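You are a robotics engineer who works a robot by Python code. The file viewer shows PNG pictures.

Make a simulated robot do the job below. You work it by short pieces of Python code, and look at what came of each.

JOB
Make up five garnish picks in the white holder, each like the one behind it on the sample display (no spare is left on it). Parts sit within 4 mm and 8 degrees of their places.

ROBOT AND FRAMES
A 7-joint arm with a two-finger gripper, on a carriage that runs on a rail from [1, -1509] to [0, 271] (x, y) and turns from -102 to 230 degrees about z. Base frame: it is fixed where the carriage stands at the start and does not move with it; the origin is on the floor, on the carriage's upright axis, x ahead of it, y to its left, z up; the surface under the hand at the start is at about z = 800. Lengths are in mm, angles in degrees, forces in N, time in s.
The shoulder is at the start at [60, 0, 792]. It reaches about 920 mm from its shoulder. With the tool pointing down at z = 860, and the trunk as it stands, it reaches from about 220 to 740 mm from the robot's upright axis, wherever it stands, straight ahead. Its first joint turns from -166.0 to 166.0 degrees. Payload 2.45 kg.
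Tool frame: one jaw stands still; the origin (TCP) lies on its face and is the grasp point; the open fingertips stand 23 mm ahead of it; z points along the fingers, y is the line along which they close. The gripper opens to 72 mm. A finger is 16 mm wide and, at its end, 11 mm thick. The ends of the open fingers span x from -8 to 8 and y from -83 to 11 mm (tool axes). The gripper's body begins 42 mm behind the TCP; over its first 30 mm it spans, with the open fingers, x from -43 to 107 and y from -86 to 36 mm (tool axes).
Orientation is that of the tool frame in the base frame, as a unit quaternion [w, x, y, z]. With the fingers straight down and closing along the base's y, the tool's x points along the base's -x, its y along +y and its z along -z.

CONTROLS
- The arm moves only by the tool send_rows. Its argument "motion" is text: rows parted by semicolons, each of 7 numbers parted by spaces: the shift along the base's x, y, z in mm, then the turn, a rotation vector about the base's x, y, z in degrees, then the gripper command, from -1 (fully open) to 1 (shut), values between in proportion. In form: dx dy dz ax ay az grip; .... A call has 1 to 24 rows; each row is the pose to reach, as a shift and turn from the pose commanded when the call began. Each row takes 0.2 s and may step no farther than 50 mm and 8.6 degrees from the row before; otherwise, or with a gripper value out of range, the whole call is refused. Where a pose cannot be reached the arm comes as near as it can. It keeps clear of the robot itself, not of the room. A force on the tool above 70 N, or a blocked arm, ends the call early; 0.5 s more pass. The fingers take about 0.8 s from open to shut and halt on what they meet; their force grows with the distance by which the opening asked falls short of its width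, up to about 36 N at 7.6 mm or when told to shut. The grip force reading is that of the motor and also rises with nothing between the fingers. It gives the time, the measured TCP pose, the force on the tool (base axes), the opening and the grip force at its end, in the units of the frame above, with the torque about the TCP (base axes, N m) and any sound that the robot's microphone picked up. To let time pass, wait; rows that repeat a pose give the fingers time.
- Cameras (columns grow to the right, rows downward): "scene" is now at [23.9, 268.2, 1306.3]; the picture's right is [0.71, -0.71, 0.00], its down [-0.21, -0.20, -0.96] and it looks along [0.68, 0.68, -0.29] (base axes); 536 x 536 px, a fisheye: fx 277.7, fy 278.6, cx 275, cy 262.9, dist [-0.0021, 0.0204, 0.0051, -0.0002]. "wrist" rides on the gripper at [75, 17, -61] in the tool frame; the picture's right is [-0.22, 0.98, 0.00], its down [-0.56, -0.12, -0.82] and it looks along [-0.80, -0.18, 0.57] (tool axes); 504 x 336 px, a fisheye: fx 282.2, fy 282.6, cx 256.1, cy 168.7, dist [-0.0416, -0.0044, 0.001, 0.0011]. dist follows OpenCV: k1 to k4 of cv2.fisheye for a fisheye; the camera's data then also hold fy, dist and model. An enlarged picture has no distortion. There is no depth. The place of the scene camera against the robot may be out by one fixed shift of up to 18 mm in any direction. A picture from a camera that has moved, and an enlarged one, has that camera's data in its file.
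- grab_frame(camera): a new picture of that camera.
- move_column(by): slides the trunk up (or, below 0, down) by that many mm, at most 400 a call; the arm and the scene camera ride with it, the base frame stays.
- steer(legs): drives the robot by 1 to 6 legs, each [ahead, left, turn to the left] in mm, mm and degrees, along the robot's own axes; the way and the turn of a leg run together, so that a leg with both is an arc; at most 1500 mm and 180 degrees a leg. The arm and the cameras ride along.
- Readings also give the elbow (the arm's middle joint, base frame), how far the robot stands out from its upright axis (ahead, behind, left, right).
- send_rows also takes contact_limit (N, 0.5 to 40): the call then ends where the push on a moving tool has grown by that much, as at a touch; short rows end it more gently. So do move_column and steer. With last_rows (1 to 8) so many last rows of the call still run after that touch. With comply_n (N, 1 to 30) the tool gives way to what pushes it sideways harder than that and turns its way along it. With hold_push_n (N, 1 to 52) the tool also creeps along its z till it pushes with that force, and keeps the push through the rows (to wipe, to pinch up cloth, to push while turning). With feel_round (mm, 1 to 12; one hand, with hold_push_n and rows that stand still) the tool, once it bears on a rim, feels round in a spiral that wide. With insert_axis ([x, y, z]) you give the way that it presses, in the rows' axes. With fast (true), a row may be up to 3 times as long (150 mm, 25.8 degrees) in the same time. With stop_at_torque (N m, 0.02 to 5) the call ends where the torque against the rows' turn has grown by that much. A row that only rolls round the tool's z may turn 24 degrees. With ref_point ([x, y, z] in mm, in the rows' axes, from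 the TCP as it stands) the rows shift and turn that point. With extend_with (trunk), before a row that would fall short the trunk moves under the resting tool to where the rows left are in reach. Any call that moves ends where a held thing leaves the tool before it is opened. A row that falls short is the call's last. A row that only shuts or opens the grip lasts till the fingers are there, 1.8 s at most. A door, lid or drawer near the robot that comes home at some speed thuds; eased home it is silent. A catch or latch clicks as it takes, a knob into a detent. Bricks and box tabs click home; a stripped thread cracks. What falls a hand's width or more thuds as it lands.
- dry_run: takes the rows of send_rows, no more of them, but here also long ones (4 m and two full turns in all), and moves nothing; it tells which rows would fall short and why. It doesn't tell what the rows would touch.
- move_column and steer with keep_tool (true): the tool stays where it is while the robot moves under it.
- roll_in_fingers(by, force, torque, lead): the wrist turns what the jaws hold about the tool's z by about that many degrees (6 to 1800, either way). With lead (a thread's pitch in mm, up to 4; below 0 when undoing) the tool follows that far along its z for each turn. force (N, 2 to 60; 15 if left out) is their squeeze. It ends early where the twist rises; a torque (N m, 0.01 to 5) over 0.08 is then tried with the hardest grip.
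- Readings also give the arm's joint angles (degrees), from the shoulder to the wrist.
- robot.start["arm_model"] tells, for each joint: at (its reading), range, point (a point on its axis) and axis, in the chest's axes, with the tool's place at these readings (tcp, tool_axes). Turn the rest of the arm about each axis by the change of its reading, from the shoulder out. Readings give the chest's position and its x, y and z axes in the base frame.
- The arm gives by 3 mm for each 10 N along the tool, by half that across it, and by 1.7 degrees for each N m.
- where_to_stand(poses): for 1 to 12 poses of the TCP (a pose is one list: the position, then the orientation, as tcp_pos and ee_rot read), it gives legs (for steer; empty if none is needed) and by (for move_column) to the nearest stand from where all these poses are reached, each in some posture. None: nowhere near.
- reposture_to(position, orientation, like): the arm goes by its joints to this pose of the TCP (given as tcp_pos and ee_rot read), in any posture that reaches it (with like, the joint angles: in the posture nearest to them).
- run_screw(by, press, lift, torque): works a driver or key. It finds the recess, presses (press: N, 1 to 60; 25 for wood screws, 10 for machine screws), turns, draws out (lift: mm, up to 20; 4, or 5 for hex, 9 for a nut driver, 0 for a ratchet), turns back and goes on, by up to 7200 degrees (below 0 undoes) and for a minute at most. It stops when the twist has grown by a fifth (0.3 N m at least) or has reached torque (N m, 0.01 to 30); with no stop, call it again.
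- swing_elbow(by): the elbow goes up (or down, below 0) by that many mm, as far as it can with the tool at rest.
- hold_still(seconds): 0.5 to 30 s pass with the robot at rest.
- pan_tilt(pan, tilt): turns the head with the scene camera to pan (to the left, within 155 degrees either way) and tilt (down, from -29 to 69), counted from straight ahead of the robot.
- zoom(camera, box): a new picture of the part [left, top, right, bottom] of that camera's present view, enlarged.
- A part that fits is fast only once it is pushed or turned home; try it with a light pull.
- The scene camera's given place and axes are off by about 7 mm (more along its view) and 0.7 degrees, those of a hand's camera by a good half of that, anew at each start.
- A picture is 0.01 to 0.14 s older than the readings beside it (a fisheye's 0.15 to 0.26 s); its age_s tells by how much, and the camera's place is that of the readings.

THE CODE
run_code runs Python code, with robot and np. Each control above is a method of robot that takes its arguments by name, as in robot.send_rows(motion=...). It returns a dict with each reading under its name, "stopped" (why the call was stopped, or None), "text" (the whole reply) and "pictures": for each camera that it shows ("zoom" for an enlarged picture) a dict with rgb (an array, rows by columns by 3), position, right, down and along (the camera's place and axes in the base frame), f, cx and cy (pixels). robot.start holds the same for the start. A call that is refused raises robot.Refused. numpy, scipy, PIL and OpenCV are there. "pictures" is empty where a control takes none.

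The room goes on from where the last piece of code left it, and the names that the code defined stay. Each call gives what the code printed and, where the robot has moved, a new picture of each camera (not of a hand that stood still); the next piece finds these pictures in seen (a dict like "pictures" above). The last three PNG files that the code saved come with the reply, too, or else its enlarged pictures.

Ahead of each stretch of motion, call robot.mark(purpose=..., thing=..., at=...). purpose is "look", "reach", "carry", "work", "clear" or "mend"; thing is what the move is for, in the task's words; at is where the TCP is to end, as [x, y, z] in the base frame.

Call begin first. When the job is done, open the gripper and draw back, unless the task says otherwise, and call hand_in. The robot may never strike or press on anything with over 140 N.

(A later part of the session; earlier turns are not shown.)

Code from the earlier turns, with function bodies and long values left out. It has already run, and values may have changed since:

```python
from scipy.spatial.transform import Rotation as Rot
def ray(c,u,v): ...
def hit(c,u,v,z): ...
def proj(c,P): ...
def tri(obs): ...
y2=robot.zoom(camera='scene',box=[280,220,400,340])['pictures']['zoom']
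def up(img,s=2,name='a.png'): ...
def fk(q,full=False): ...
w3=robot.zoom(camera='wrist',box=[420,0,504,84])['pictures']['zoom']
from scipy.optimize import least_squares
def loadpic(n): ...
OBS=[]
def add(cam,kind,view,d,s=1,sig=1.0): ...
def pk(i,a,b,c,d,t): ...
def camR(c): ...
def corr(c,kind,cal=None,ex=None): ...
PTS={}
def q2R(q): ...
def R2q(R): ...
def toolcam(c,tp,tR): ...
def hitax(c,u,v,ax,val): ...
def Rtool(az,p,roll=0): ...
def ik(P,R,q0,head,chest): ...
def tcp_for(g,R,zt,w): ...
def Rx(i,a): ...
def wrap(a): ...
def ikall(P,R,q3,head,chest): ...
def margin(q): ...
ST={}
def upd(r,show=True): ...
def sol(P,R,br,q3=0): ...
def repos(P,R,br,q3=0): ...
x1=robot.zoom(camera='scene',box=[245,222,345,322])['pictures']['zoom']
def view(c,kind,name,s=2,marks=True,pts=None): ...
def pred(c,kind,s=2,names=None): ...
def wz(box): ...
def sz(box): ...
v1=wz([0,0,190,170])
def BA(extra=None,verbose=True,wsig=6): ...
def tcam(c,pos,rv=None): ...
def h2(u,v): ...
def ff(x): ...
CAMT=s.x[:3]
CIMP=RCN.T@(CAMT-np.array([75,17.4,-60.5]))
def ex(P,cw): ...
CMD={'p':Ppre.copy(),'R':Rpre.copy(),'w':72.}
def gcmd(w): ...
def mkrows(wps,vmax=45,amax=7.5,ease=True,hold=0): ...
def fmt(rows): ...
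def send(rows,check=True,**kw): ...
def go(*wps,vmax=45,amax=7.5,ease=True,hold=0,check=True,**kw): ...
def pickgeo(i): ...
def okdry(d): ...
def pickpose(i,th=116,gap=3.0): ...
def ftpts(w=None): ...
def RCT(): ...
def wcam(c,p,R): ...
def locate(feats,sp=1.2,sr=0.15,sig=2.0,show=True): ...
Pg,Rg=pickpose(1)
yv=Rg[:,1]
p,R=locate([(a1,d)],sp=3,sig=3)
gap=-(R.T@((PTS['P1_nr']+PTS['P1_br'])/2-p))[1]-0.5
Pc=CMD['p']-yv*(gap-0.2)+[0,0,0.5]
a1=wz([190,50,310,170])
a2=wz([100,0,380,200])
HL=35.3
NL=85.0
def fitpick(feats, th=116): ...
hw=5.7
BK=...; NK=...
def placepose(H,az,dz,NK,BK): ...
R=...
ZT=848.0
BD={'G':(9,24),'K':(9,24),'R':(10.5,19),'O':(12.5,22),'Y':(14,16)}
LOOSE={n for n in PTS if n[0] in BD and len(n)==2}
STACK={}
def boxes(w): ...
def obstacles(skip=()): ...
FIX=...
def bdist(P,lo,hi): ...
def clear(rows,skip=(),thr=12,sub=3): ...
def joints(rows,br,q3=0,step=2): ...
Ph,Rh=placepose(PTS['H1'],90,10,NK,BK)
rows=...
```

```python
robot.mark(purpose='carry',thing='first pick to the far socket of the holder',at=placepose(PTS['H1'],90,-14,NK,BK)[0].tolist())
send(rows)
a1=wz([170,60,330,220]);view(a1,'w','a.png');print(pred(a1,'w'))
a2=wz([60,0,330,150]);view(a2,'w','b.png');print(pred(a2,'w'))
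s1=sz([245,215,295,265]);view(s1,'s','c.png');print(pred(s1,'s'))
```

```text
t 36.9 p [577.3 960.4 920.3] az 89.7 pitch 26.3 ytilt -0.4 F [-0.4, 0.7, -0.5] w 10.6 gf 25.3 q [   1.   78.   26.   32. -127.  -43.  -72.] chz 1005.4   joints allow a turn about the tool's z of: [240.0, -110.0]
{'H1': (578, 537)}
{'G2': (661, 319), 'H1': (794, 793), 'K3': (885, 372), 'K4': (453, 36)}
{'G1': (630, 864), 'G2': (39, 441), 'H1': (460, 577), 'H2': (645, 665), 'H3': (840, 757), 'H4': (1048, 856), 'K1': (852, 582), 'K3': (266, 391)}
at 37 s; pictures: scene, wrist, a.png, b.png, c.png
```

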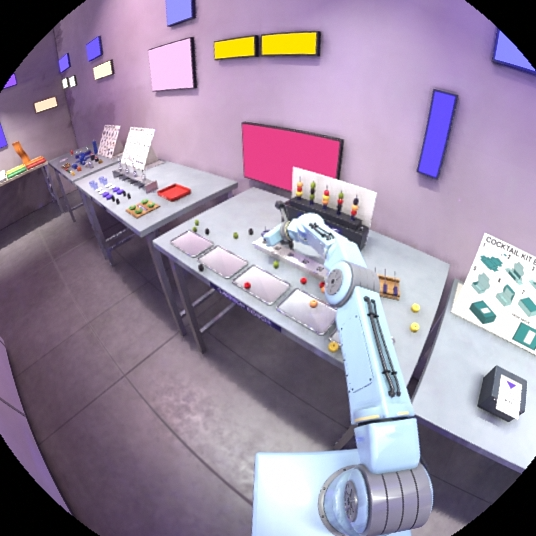

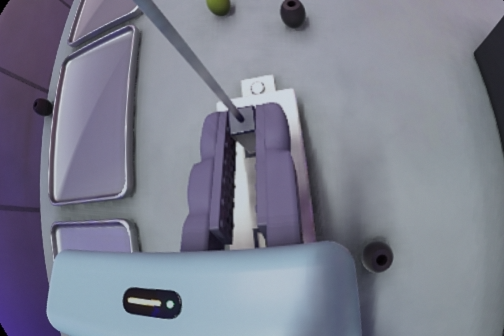

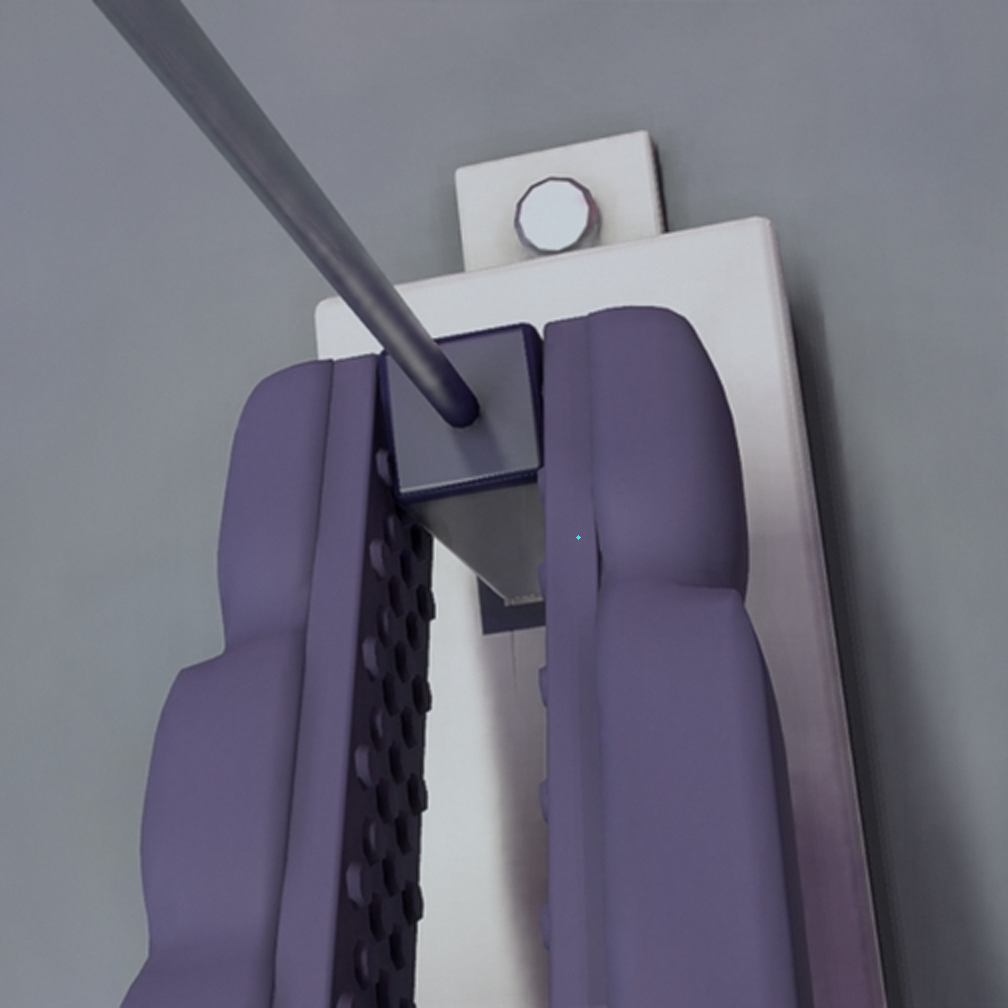

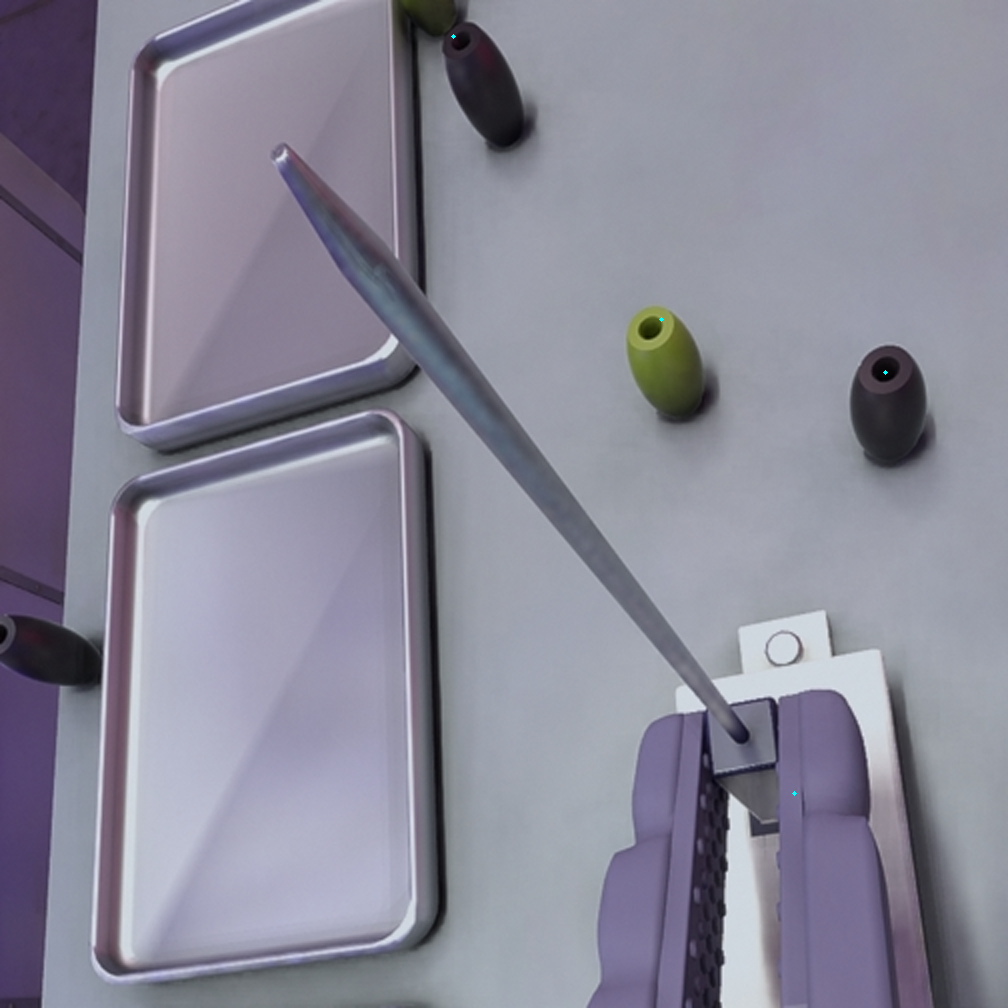

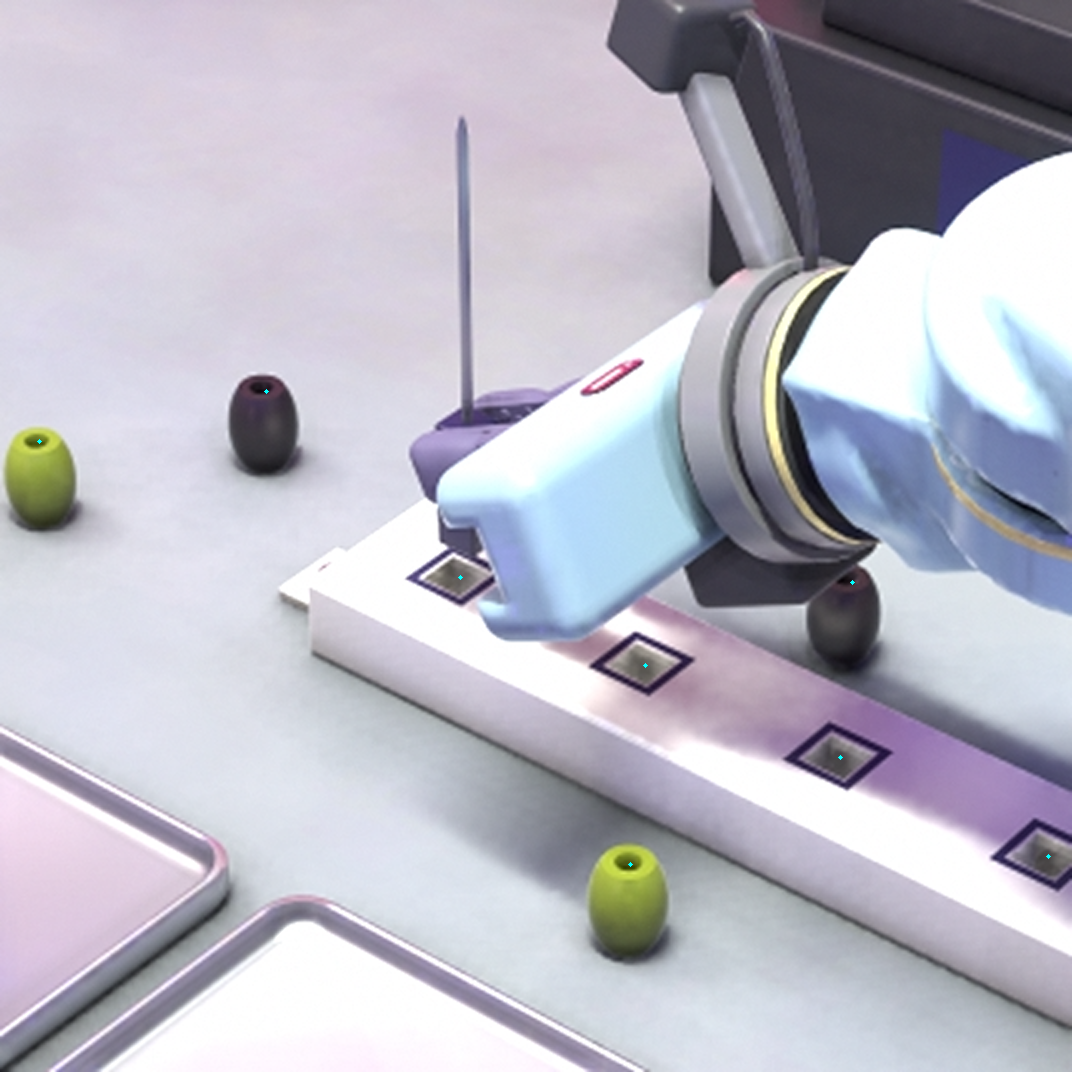

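```python
def mk(i,pp,pm,mm,mp): return {'M%d_pp'%i:pp,'M%d_pm'%i:pm,'M%d_mm'%i:mm,'M%d_mp'%i:mp}
add(v1,'w','W2',{**mk(5,(540,715),(610,719),(643,774),(578,769)),**mk(4,(305,695),(385,701),(443,760),(362,754)),**mk(3,(45,672),(128,680),(221,743),(133,736)),'C_pm':(657,674),'C_mm':(724,808)},2,1.5)
add(w3,'w','W1',{**mk(5,(455,824),(404,836),(430,791),(480,779)),**mk(4,(613,792),(557,804),(592,756),(648,743)),**mk(3,(786,757),(722,770),(768,716),(831,703)),'C_mm':(398,757),'C_pm':(339,877)},2,1.5)
add(x1,'s','S2',{**mk(1,(211,201),(248,221),(213,245),(176,224)),**mk(5,(794,473),(837,497),(799,528),(755,503)),**mk(3,(485,329),(525,352),(489,379),(448,355)),**mk(4,(635,399),(677,423),(639,451),(597,427)),**mk(2,(344,263),(383,285),(347,310),(307,287)),'C_mp':(106,232),'C_pp':(193,165),'C_mm':(836,585),'C_pm':(916,501)},2,1)
add(y2,'s','S1',{'C_mp':(30,152),'C_pp':(77,130),'C_mm':(412,347),'C_pm':(454,307),**mk(1,(79,145),(100,155),(86,163),(65,153))},1,1)
dW4={'C_mp':(314,302),'C_pp':(774,216),'M1_mm':(483,634),'bolt2':(553,214)}
add(a1,'w','W4',dW4,2,2)
add(a2,'w','W4',dict(G2=(651,328),K3=(885,370),K4=(460,41)),2,1.5)
a3=wz([335,215,419,299]);a4=wz([0,65,84,149])
add(s1,'s','S2',{'C_mp':(309,588),'M1_mp':(406,579),'M1_mm':(461,605),'G2':(37,440),'K3':(261,387),'K1':(846,577),'G1':(628,861)},2,1.5)
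view(a3,'w','a.png');view(a4,'w','b.png')
def holder_model(x):
    cx,cy,cz,yaw,sp,m,hw,e=x;c,s_=np.cos(np.radians(yaw)),np.sin(np.radians(yaw));o={}
    T=lambda a,b,dz=0:np.array([cx+c*a-s_*b,cy+s_*a+c*b,cz+dz])
    for i in range(1,6):
        o['H%d'%i]=T(0,(3-i)*sp)
        for k,(a,b) in dict(pp=(1,1),pm=(1,-1),mm=(-1,-1),mp=(-1,1)).items(): o['M%d_%s'%(i,k)]=T(a*m,(3-i)*sp+b*m)
    for k,(a,b) in dict(pp=(1,1),pm=(1,-1),mm=(-1,-1),mp=(-1,1)).items(): o['C_'+k]=T(a*hw,b*(2*sp+e))
    return o
def fit_holder(P):
    f=lambda x:np.concatenate([P[n]-v for n,v in holder_model(x).items() if n in P])
    return least_squares(f,[570,860,872,0,60,9,20,30])
def ex(P,cw):
    r=list((cw[:3]-CIMP)/0.7)
    T=np.array([P['P%d_%s'%(i,k)][2] for i in range(1,6) for k in('bl','br','nl','nr')]);r+=list((T-T.mean())/0.3)
    names=[n for n in HM0 if n in P];y=np.concatenate([P[n]-HM0[n] for n in names])
    J=np.array([np.concatenate([HJ[k][n] for n in names]) for k in range(8)]).T
    r+=list((y-J@np.linalg.lstsq(J,y,rcond=None)[0])/0.15)
    return r
hx=np.array([570.5,860.5,872.2,0,60,9.3,20,30]);HM0=holder_model(hx);HJ=[{n:(v-HM0[n])/1e-3 for n,v in holder_model(hx+1e-3*np.eye(8)[k]).items()} for k in range(8)]
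BA(ex);s=fit_holder(PTS);HX=s.x;print(HX.round(2).tolist(),np.abs(s.fun).max());PTS.update(holder_model(HX))
p,R=locate([(a1,{k:v for k,v in dW4.items() if k!='bolt2'})],sp=2)
print('butt-socket',p+R@(NK-HL*BK[:,2])-PTS['H1'],'axes',np.round((R@BK).T,3).tolist())
```

```text
cal s [3.01, -2.0, 6.89, 0.46, -0.44, -0.8, 3.28, -8.52, -3.37] 
w [-1.51, -1.97, -11.47, 0.07, 0.07, 0.37] sd [0.51, 0.59, 0.5, 0.12, 0.1, 0.09] rms 1.0114482735928347
views {'S0': [0.08, -0.17, 0.36, 0.01, 0.02, 0.03], 'S1': [-0.07, 0.34, -0.29, 0.01, 0.0, -0.0], 'W0': [-0.04, -0.34, -0.12, 0.0, -0.05, -0.0], 'W1': [0.08, 0.6, 0.08, -0.03, -0.02, 0.01], 'S2': [0.01, -0.2, -0.09, -0.01, -0.04, -0.06], 'W2': [-0.39, 0.36, -0.6, -0.01, 0.04, 0.02], 'W3': [-0.02, -0.41, 0.16, 0.01, 0.02, -0.0], 'W4': [0.35, -0.14, 0.47, 0.03, 0.0, -0.01]}
worst [('K1', 'W1', [0.8, 4.3]), ('M5_pp', 'S2', [-4.3, 0.4]), ('M4_mp', 'W2', [4.3, -0.3]), ('C_mm', 'S1', [0.4, -4.0]), ('C_mp', 'S2', [-1.4, -3.7]), ('M3_mp', 'W2', [3.8, -0.1])]
[569.63, 861.52, 870.63, 0.01, 60.16, 9.31, 24.75, 29.42] 0.13763307486419762
true-cmd [0.59, -1.94, 2.28] rot [-0.15, 0.12, -0.26] res [-1.9  0.2 -0.  -0.8  1.8  0.8]
butt-socket [ 1.5 -3.6 13.8] axes [[-0.005, -1.0, 0.003], [1.0, -0.005, -0.002], [0.002, 0.003, 1.0]]
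at 37 s; pictures: a.png, b.png
```

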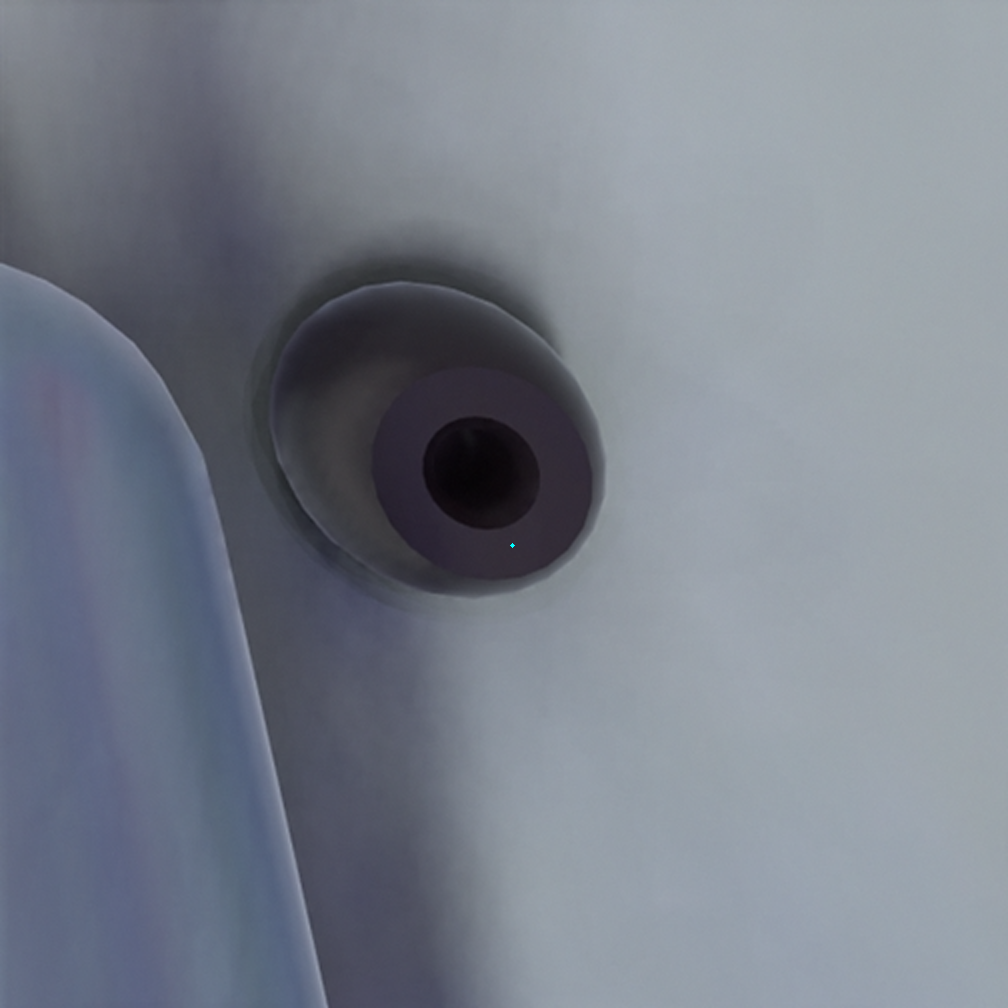

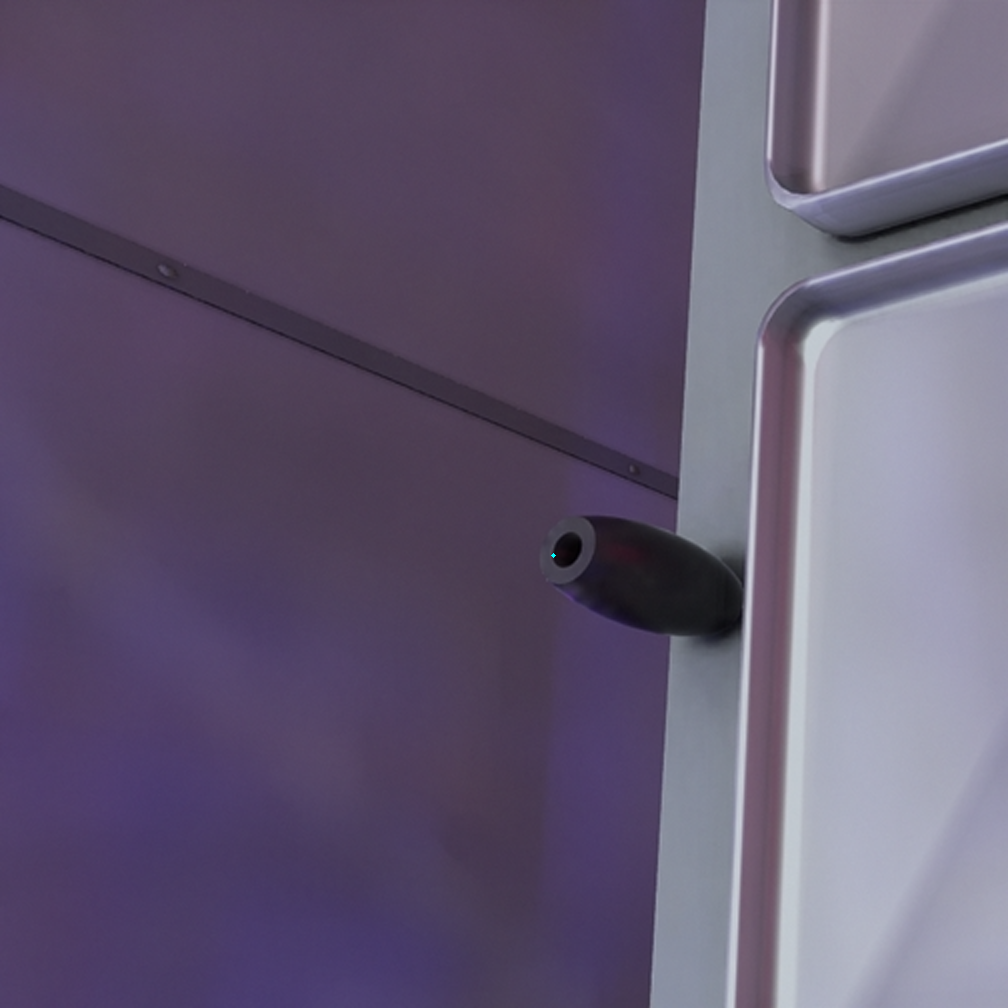

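```python
OBS[:]=[o for o in OBS if not (o[0]=='K1' and o[3]=='W1')]
add(a3,'w','W4',dict(K1=(481,472)),2,2);add(a4,'w','W4',dict(K2=(567,549)),2,2)
BA(ex);s=fit_holder(PTS);HX=s.x;print(HX.round(2).tolist(),np.abs(s.fun).max());PTS.update(holder_model(HX))
view(x1,'s','a.png');
p,R=locate([(a1,{k:v for k,v in dW4.items() if k!='bolt2'})],sp=2)
e=p+R@(NK-HL*BK[:,2])-PTS['H1'];print('butt-socket',e)
print({n:PTS[n] for n in ('K1','K2','K3','K4','G2','G1','Rc','Oa','Yb')})
```

```text
cal s [3.32, -1.55, 6.76, 0.48, -0.46, -0.82, 2.78, -8.57, -3.41] 
w [-1.57, -2.18, -11.58, 0.04, 0.08, 0.34] sd [0.5, 0.59, 0.49, 0.11, 0.1, 0.08] rms 0.9799241655550714
views {'S0': [0.09, -0.18, 0.34, 0.01, 0.02, 0.03], 'S1': [-0.07, 0.42, -0.29, 0.01, -0.0, -0.0], 'W0': [-0.03, -0.4, -0.13, -0.0, -0.06, -0.0], 'W1': [0.08, 0.67, 0.03, -0.01, -0.02, 0.01], 'S2': [-0.0, -0.26, -0.06, -0.01, -0.04, -0.06], 'W2': [-0.49, 0.38, -0.74, -0.01, 0.04, 0.04], 'W3': [-0.04, -0.35, 0.02, 0.02, 0.02, -0.0], 'W4': [0.46, -0.21, 0.88, 0.01, 0.01, -0.02]}
worst [('M5_pp', 'S2', [-4.3, 0.4]), ('M4_mp', 'W2', [4.3, -0.3]), ('C_mm', 'S1', [0.4, -4.0]), ('C_mp', 'S2', [-1.3, -3.6]), ('M3_mp', 'W2', [3.8, -0.1]), ('M4_pp', 'S2', [-3.5, 0.4])]
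[569.51, 861.74, 870.32, -0.0, 60.18, 9.32, 24.84, 29.51] 0.31074100371574787
true-cmd [0.57, -1.7, 2.45] rot [-0.15, 0.12, -0.26] res [-2.   0.1  0.1 -0.8  1.7  0.8]
butt-socket [ 1.6 -3.6 14.3]
{'K1': array([631.9, 904.5, 869.7]), 'K2': array([ 332.8, 1068.5,  869.7]), 'K3': array([ 603.8, 1080.8,  870.4]), 'K4': array([ 495.7, 1225. ,  870.7]), 'G2': array([ 546.8, 1111.1,  869.9]), 'G1': array([506. , 877.1, 870.1]), 'Rc': array([655.8, 724.6, 865.2]), 'Oa': array([507.9, 683.1, 867.6]), 'Yb': array([539.3, 384.1, 862.5])}
at 37 s; pictures: a.png
```

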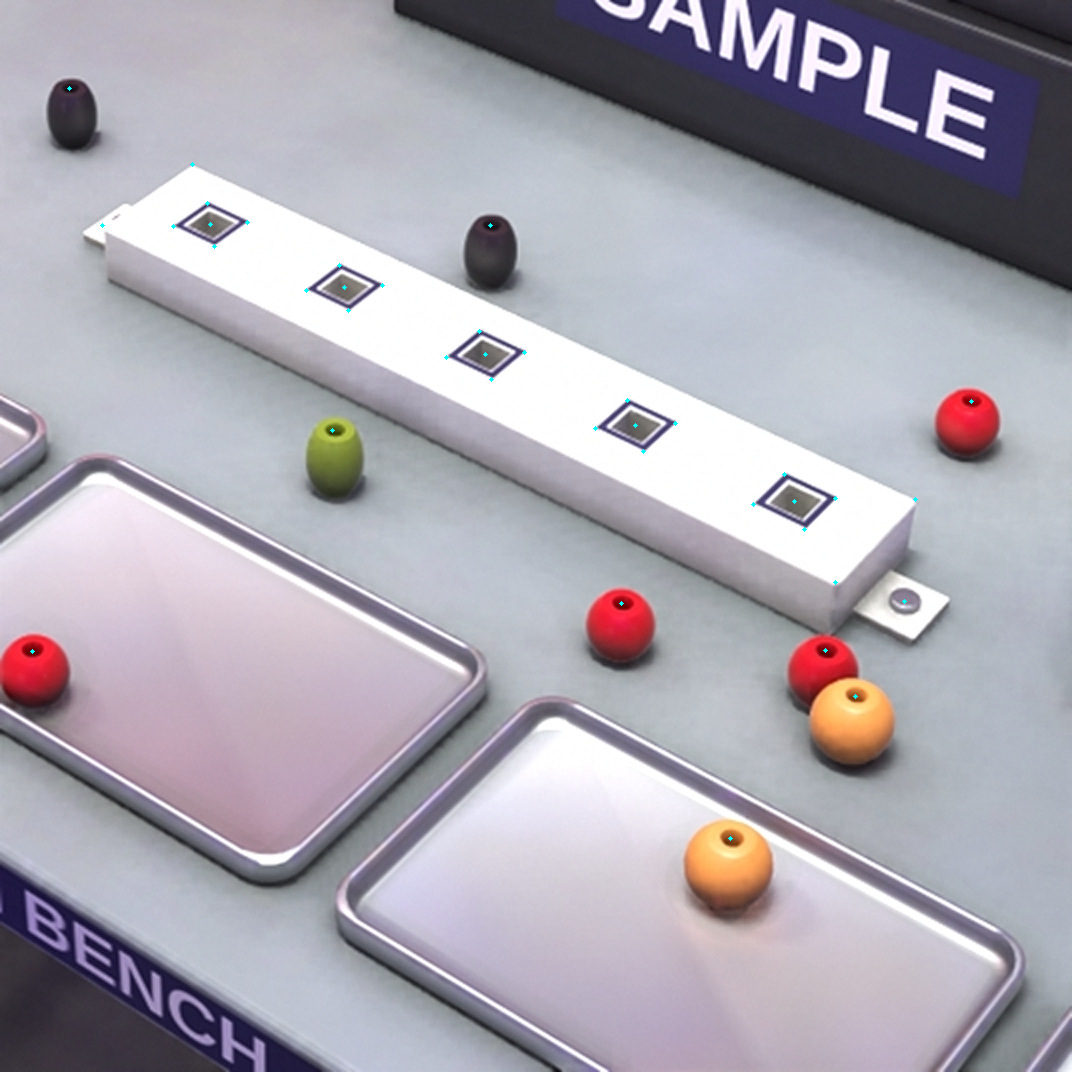

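```python
go((CMD['p']-e+[0,0,3],CMD['R'],4),vmax=7)
a1=wz([170,60,330,220]);s1=sz([255,228,285,258])
view(a1,'w','a.png');view(s1,'s','b.png');print(pred(a1,'w'))
```

```text
t 37.9 p [574.7 964.  911.3] az 89.7 pitch 26.2 ytilt -0.3 F [0.7, -3.1, 3.5] w 10.6 gf 24.8 q [  -0.   79.   26.   30. -127.  -44.  -71.] chz 1005.5   joints allow a turn about the tool's z of: [240.0, -110.0]
{'H1': (562, 550), 'C_mp': (285, 301), 'C_pp': (787, 205), 'M1_mm': (476, 662), 'M1_mp': (456, 471), 'M1_pm': (673, 633), 'M1_pp': (649, 438)}
at 38 s; pictures: scene, wrist, a.png, b.png
```

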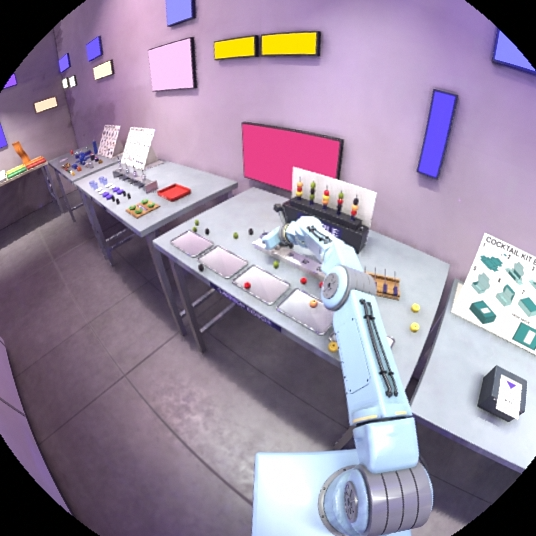

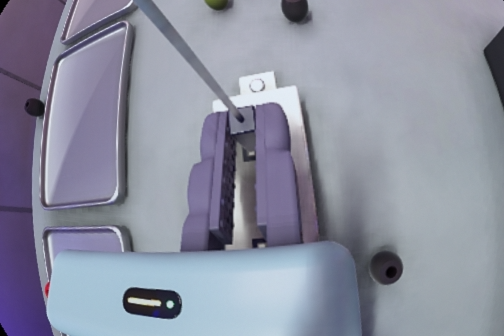

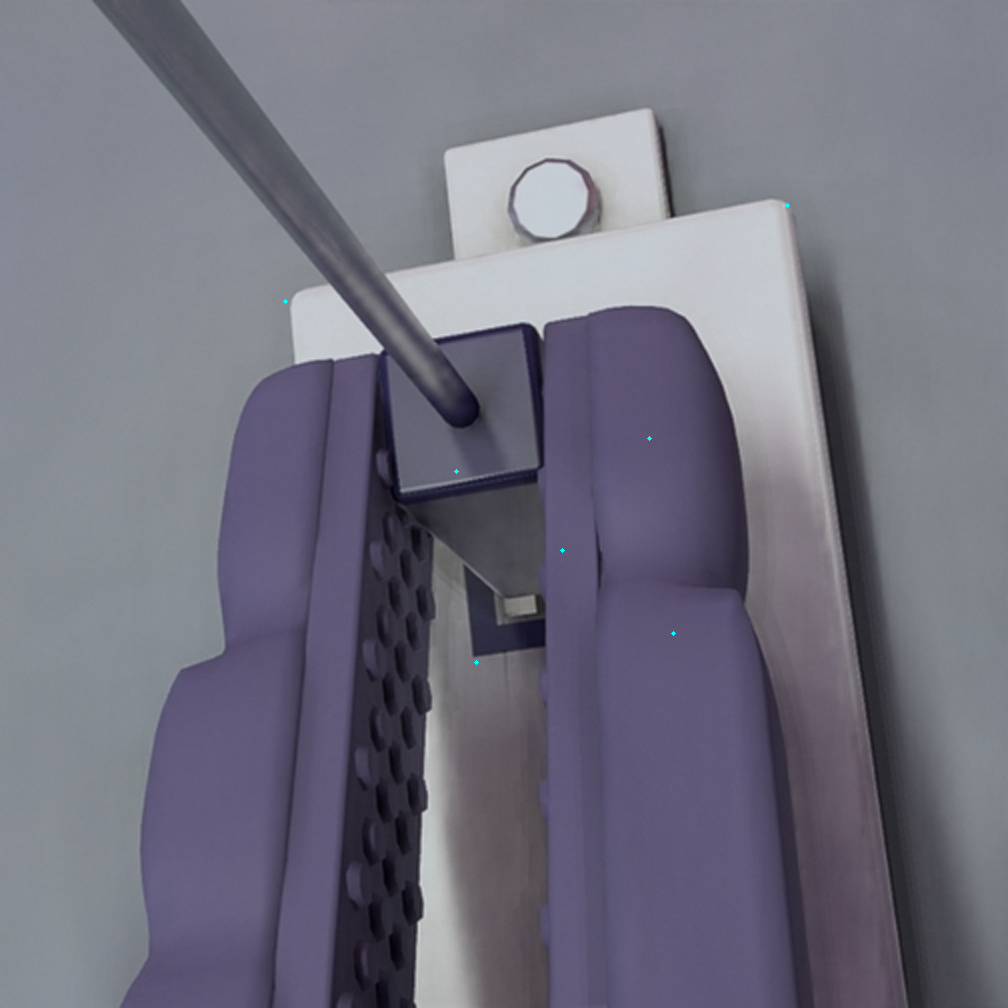

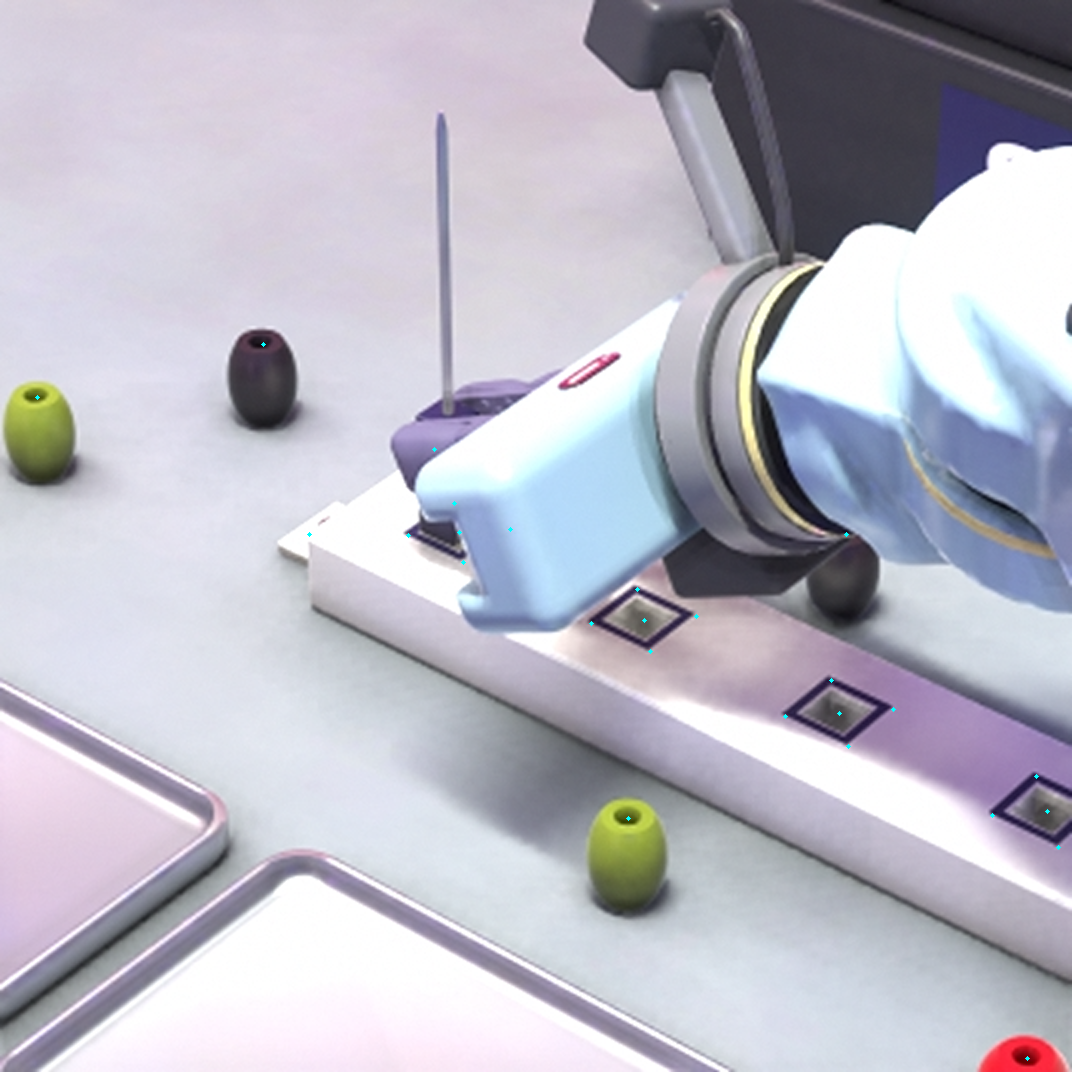

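```python
print(CMD['p'])
P0=CMD['p']+[0.6,-2.0,0.5]
send([(P0,CMD['R'],4),(P0+[0,0,-3],CMD['R'],4),(P0+[0,0,-6],CMD['R'],4),(P0+[0,0,-8],CMD['R'],4)],contact_limit=6)
a1=wz([170,60,330,220]);s1=sz([255,228,285,258])
view(a1,'w','a.png');view(s1,'s','b.png');print(pred(a1,'w'))
```

```text
[574.8 966.2 907.9]
t 39.0 p [575.9 962.6 904. ] az 89.7 pitch 26.2 ytilt -0.3 F [0.1, 0.6, -0.5] w 10.6 gf 24.8 q [   0.   80.   26.   31. -127.  -43.  -72.] chz 1005.4   joints allow a turn about the tool's z of: [250.0, -110.0]
{'H1': (535, 507), 'C_mp': (248, 248), 'C_pp': (771, 145), 'M1_mm': (445, 623), 'M1_mp': (425, 424), 'M1_pm': (651, 593), 'M1_pp': (626, 390)}
at 39 s; pictures: scene, wrist, a.png, b.png
```

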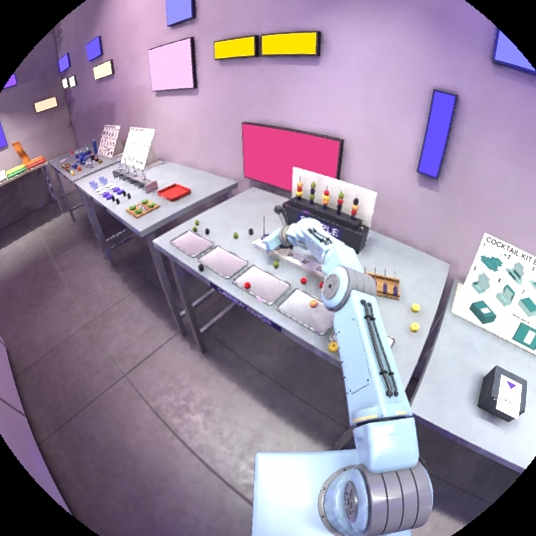

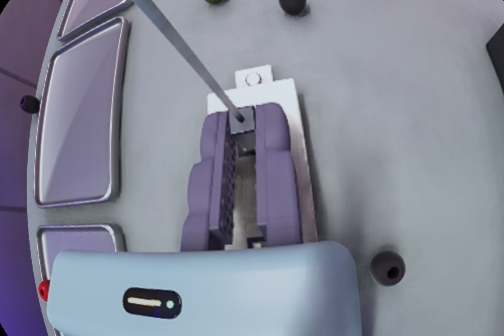

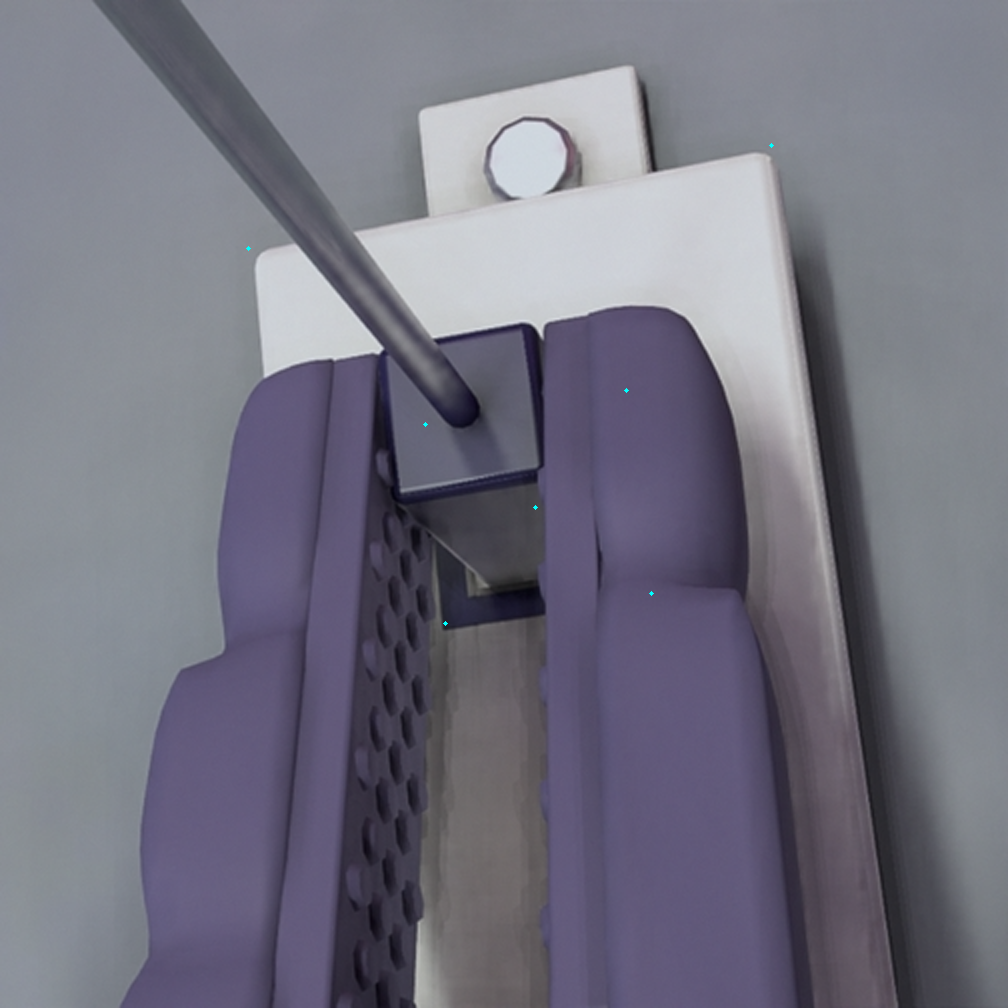

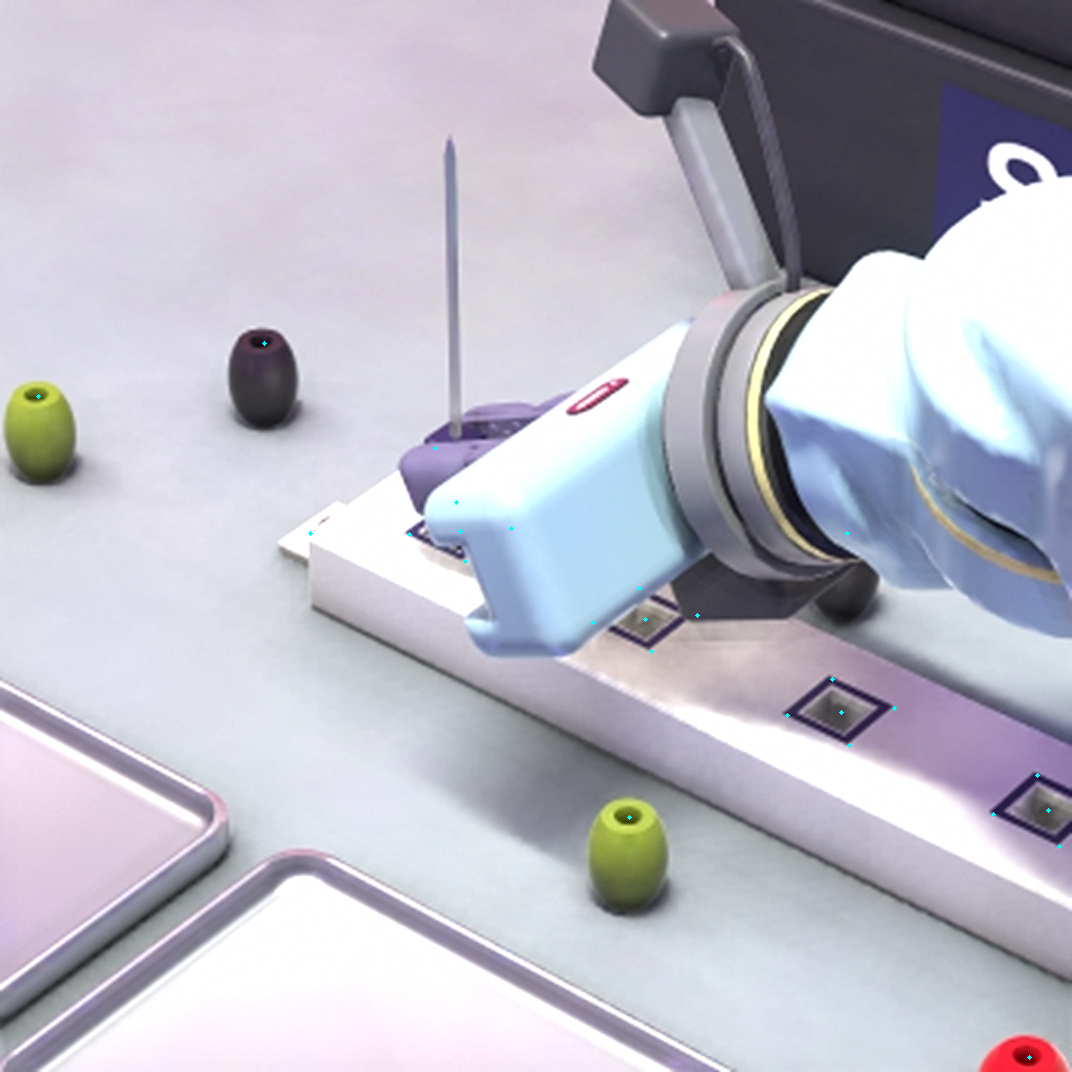

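```python
P0=CMD['p'].copy()
send([(P0+[0,0,-d],CMD['R'],4) for d in (2.5,5,7,9,10.5,12)],contact_limit=3)
print(ST['r']['ft_torque'])
a1=wz([170,60,330,220]);s1=sz([255,228,285,258])
view(a1,'w','a.png');view(s1,'s','b.png');print(pred(a1,'w'))
```

```text
t 40.5 p [575.4 963.3 895.2] az 89.7 pitch 26.2 ytilt -0.3 F [0.9, -0.2, 0.4] w 10.6 gf 24.7 q [  -0.   80.   26.   30. -126.  -43.  -73.] chz 1005.4 STOP: stopped in row 5: the force on the tool changed by as much as was asked; the commanded pose now lies on the row's line, as far along as the tool got joints allow a turn about the tool's z of: [250.0, -110.0] stopped in row 5: the force on the tool changed by as much as was asked; the commanded pose now lies on the row's line, as far along as the tool got
[0.0, 0.02, 0.0]
{'H1': (520, 487), 'C_mp': (219, 217), 'C_pp': (768, 106), 'M1_mm': (425, 610), 'M1_mp': (404, 401), 'M1_pm': (641, 577), 'M1_pp': (615, 364)}
at 40 s; pictures: scene, wrist, a.png, b.png
```

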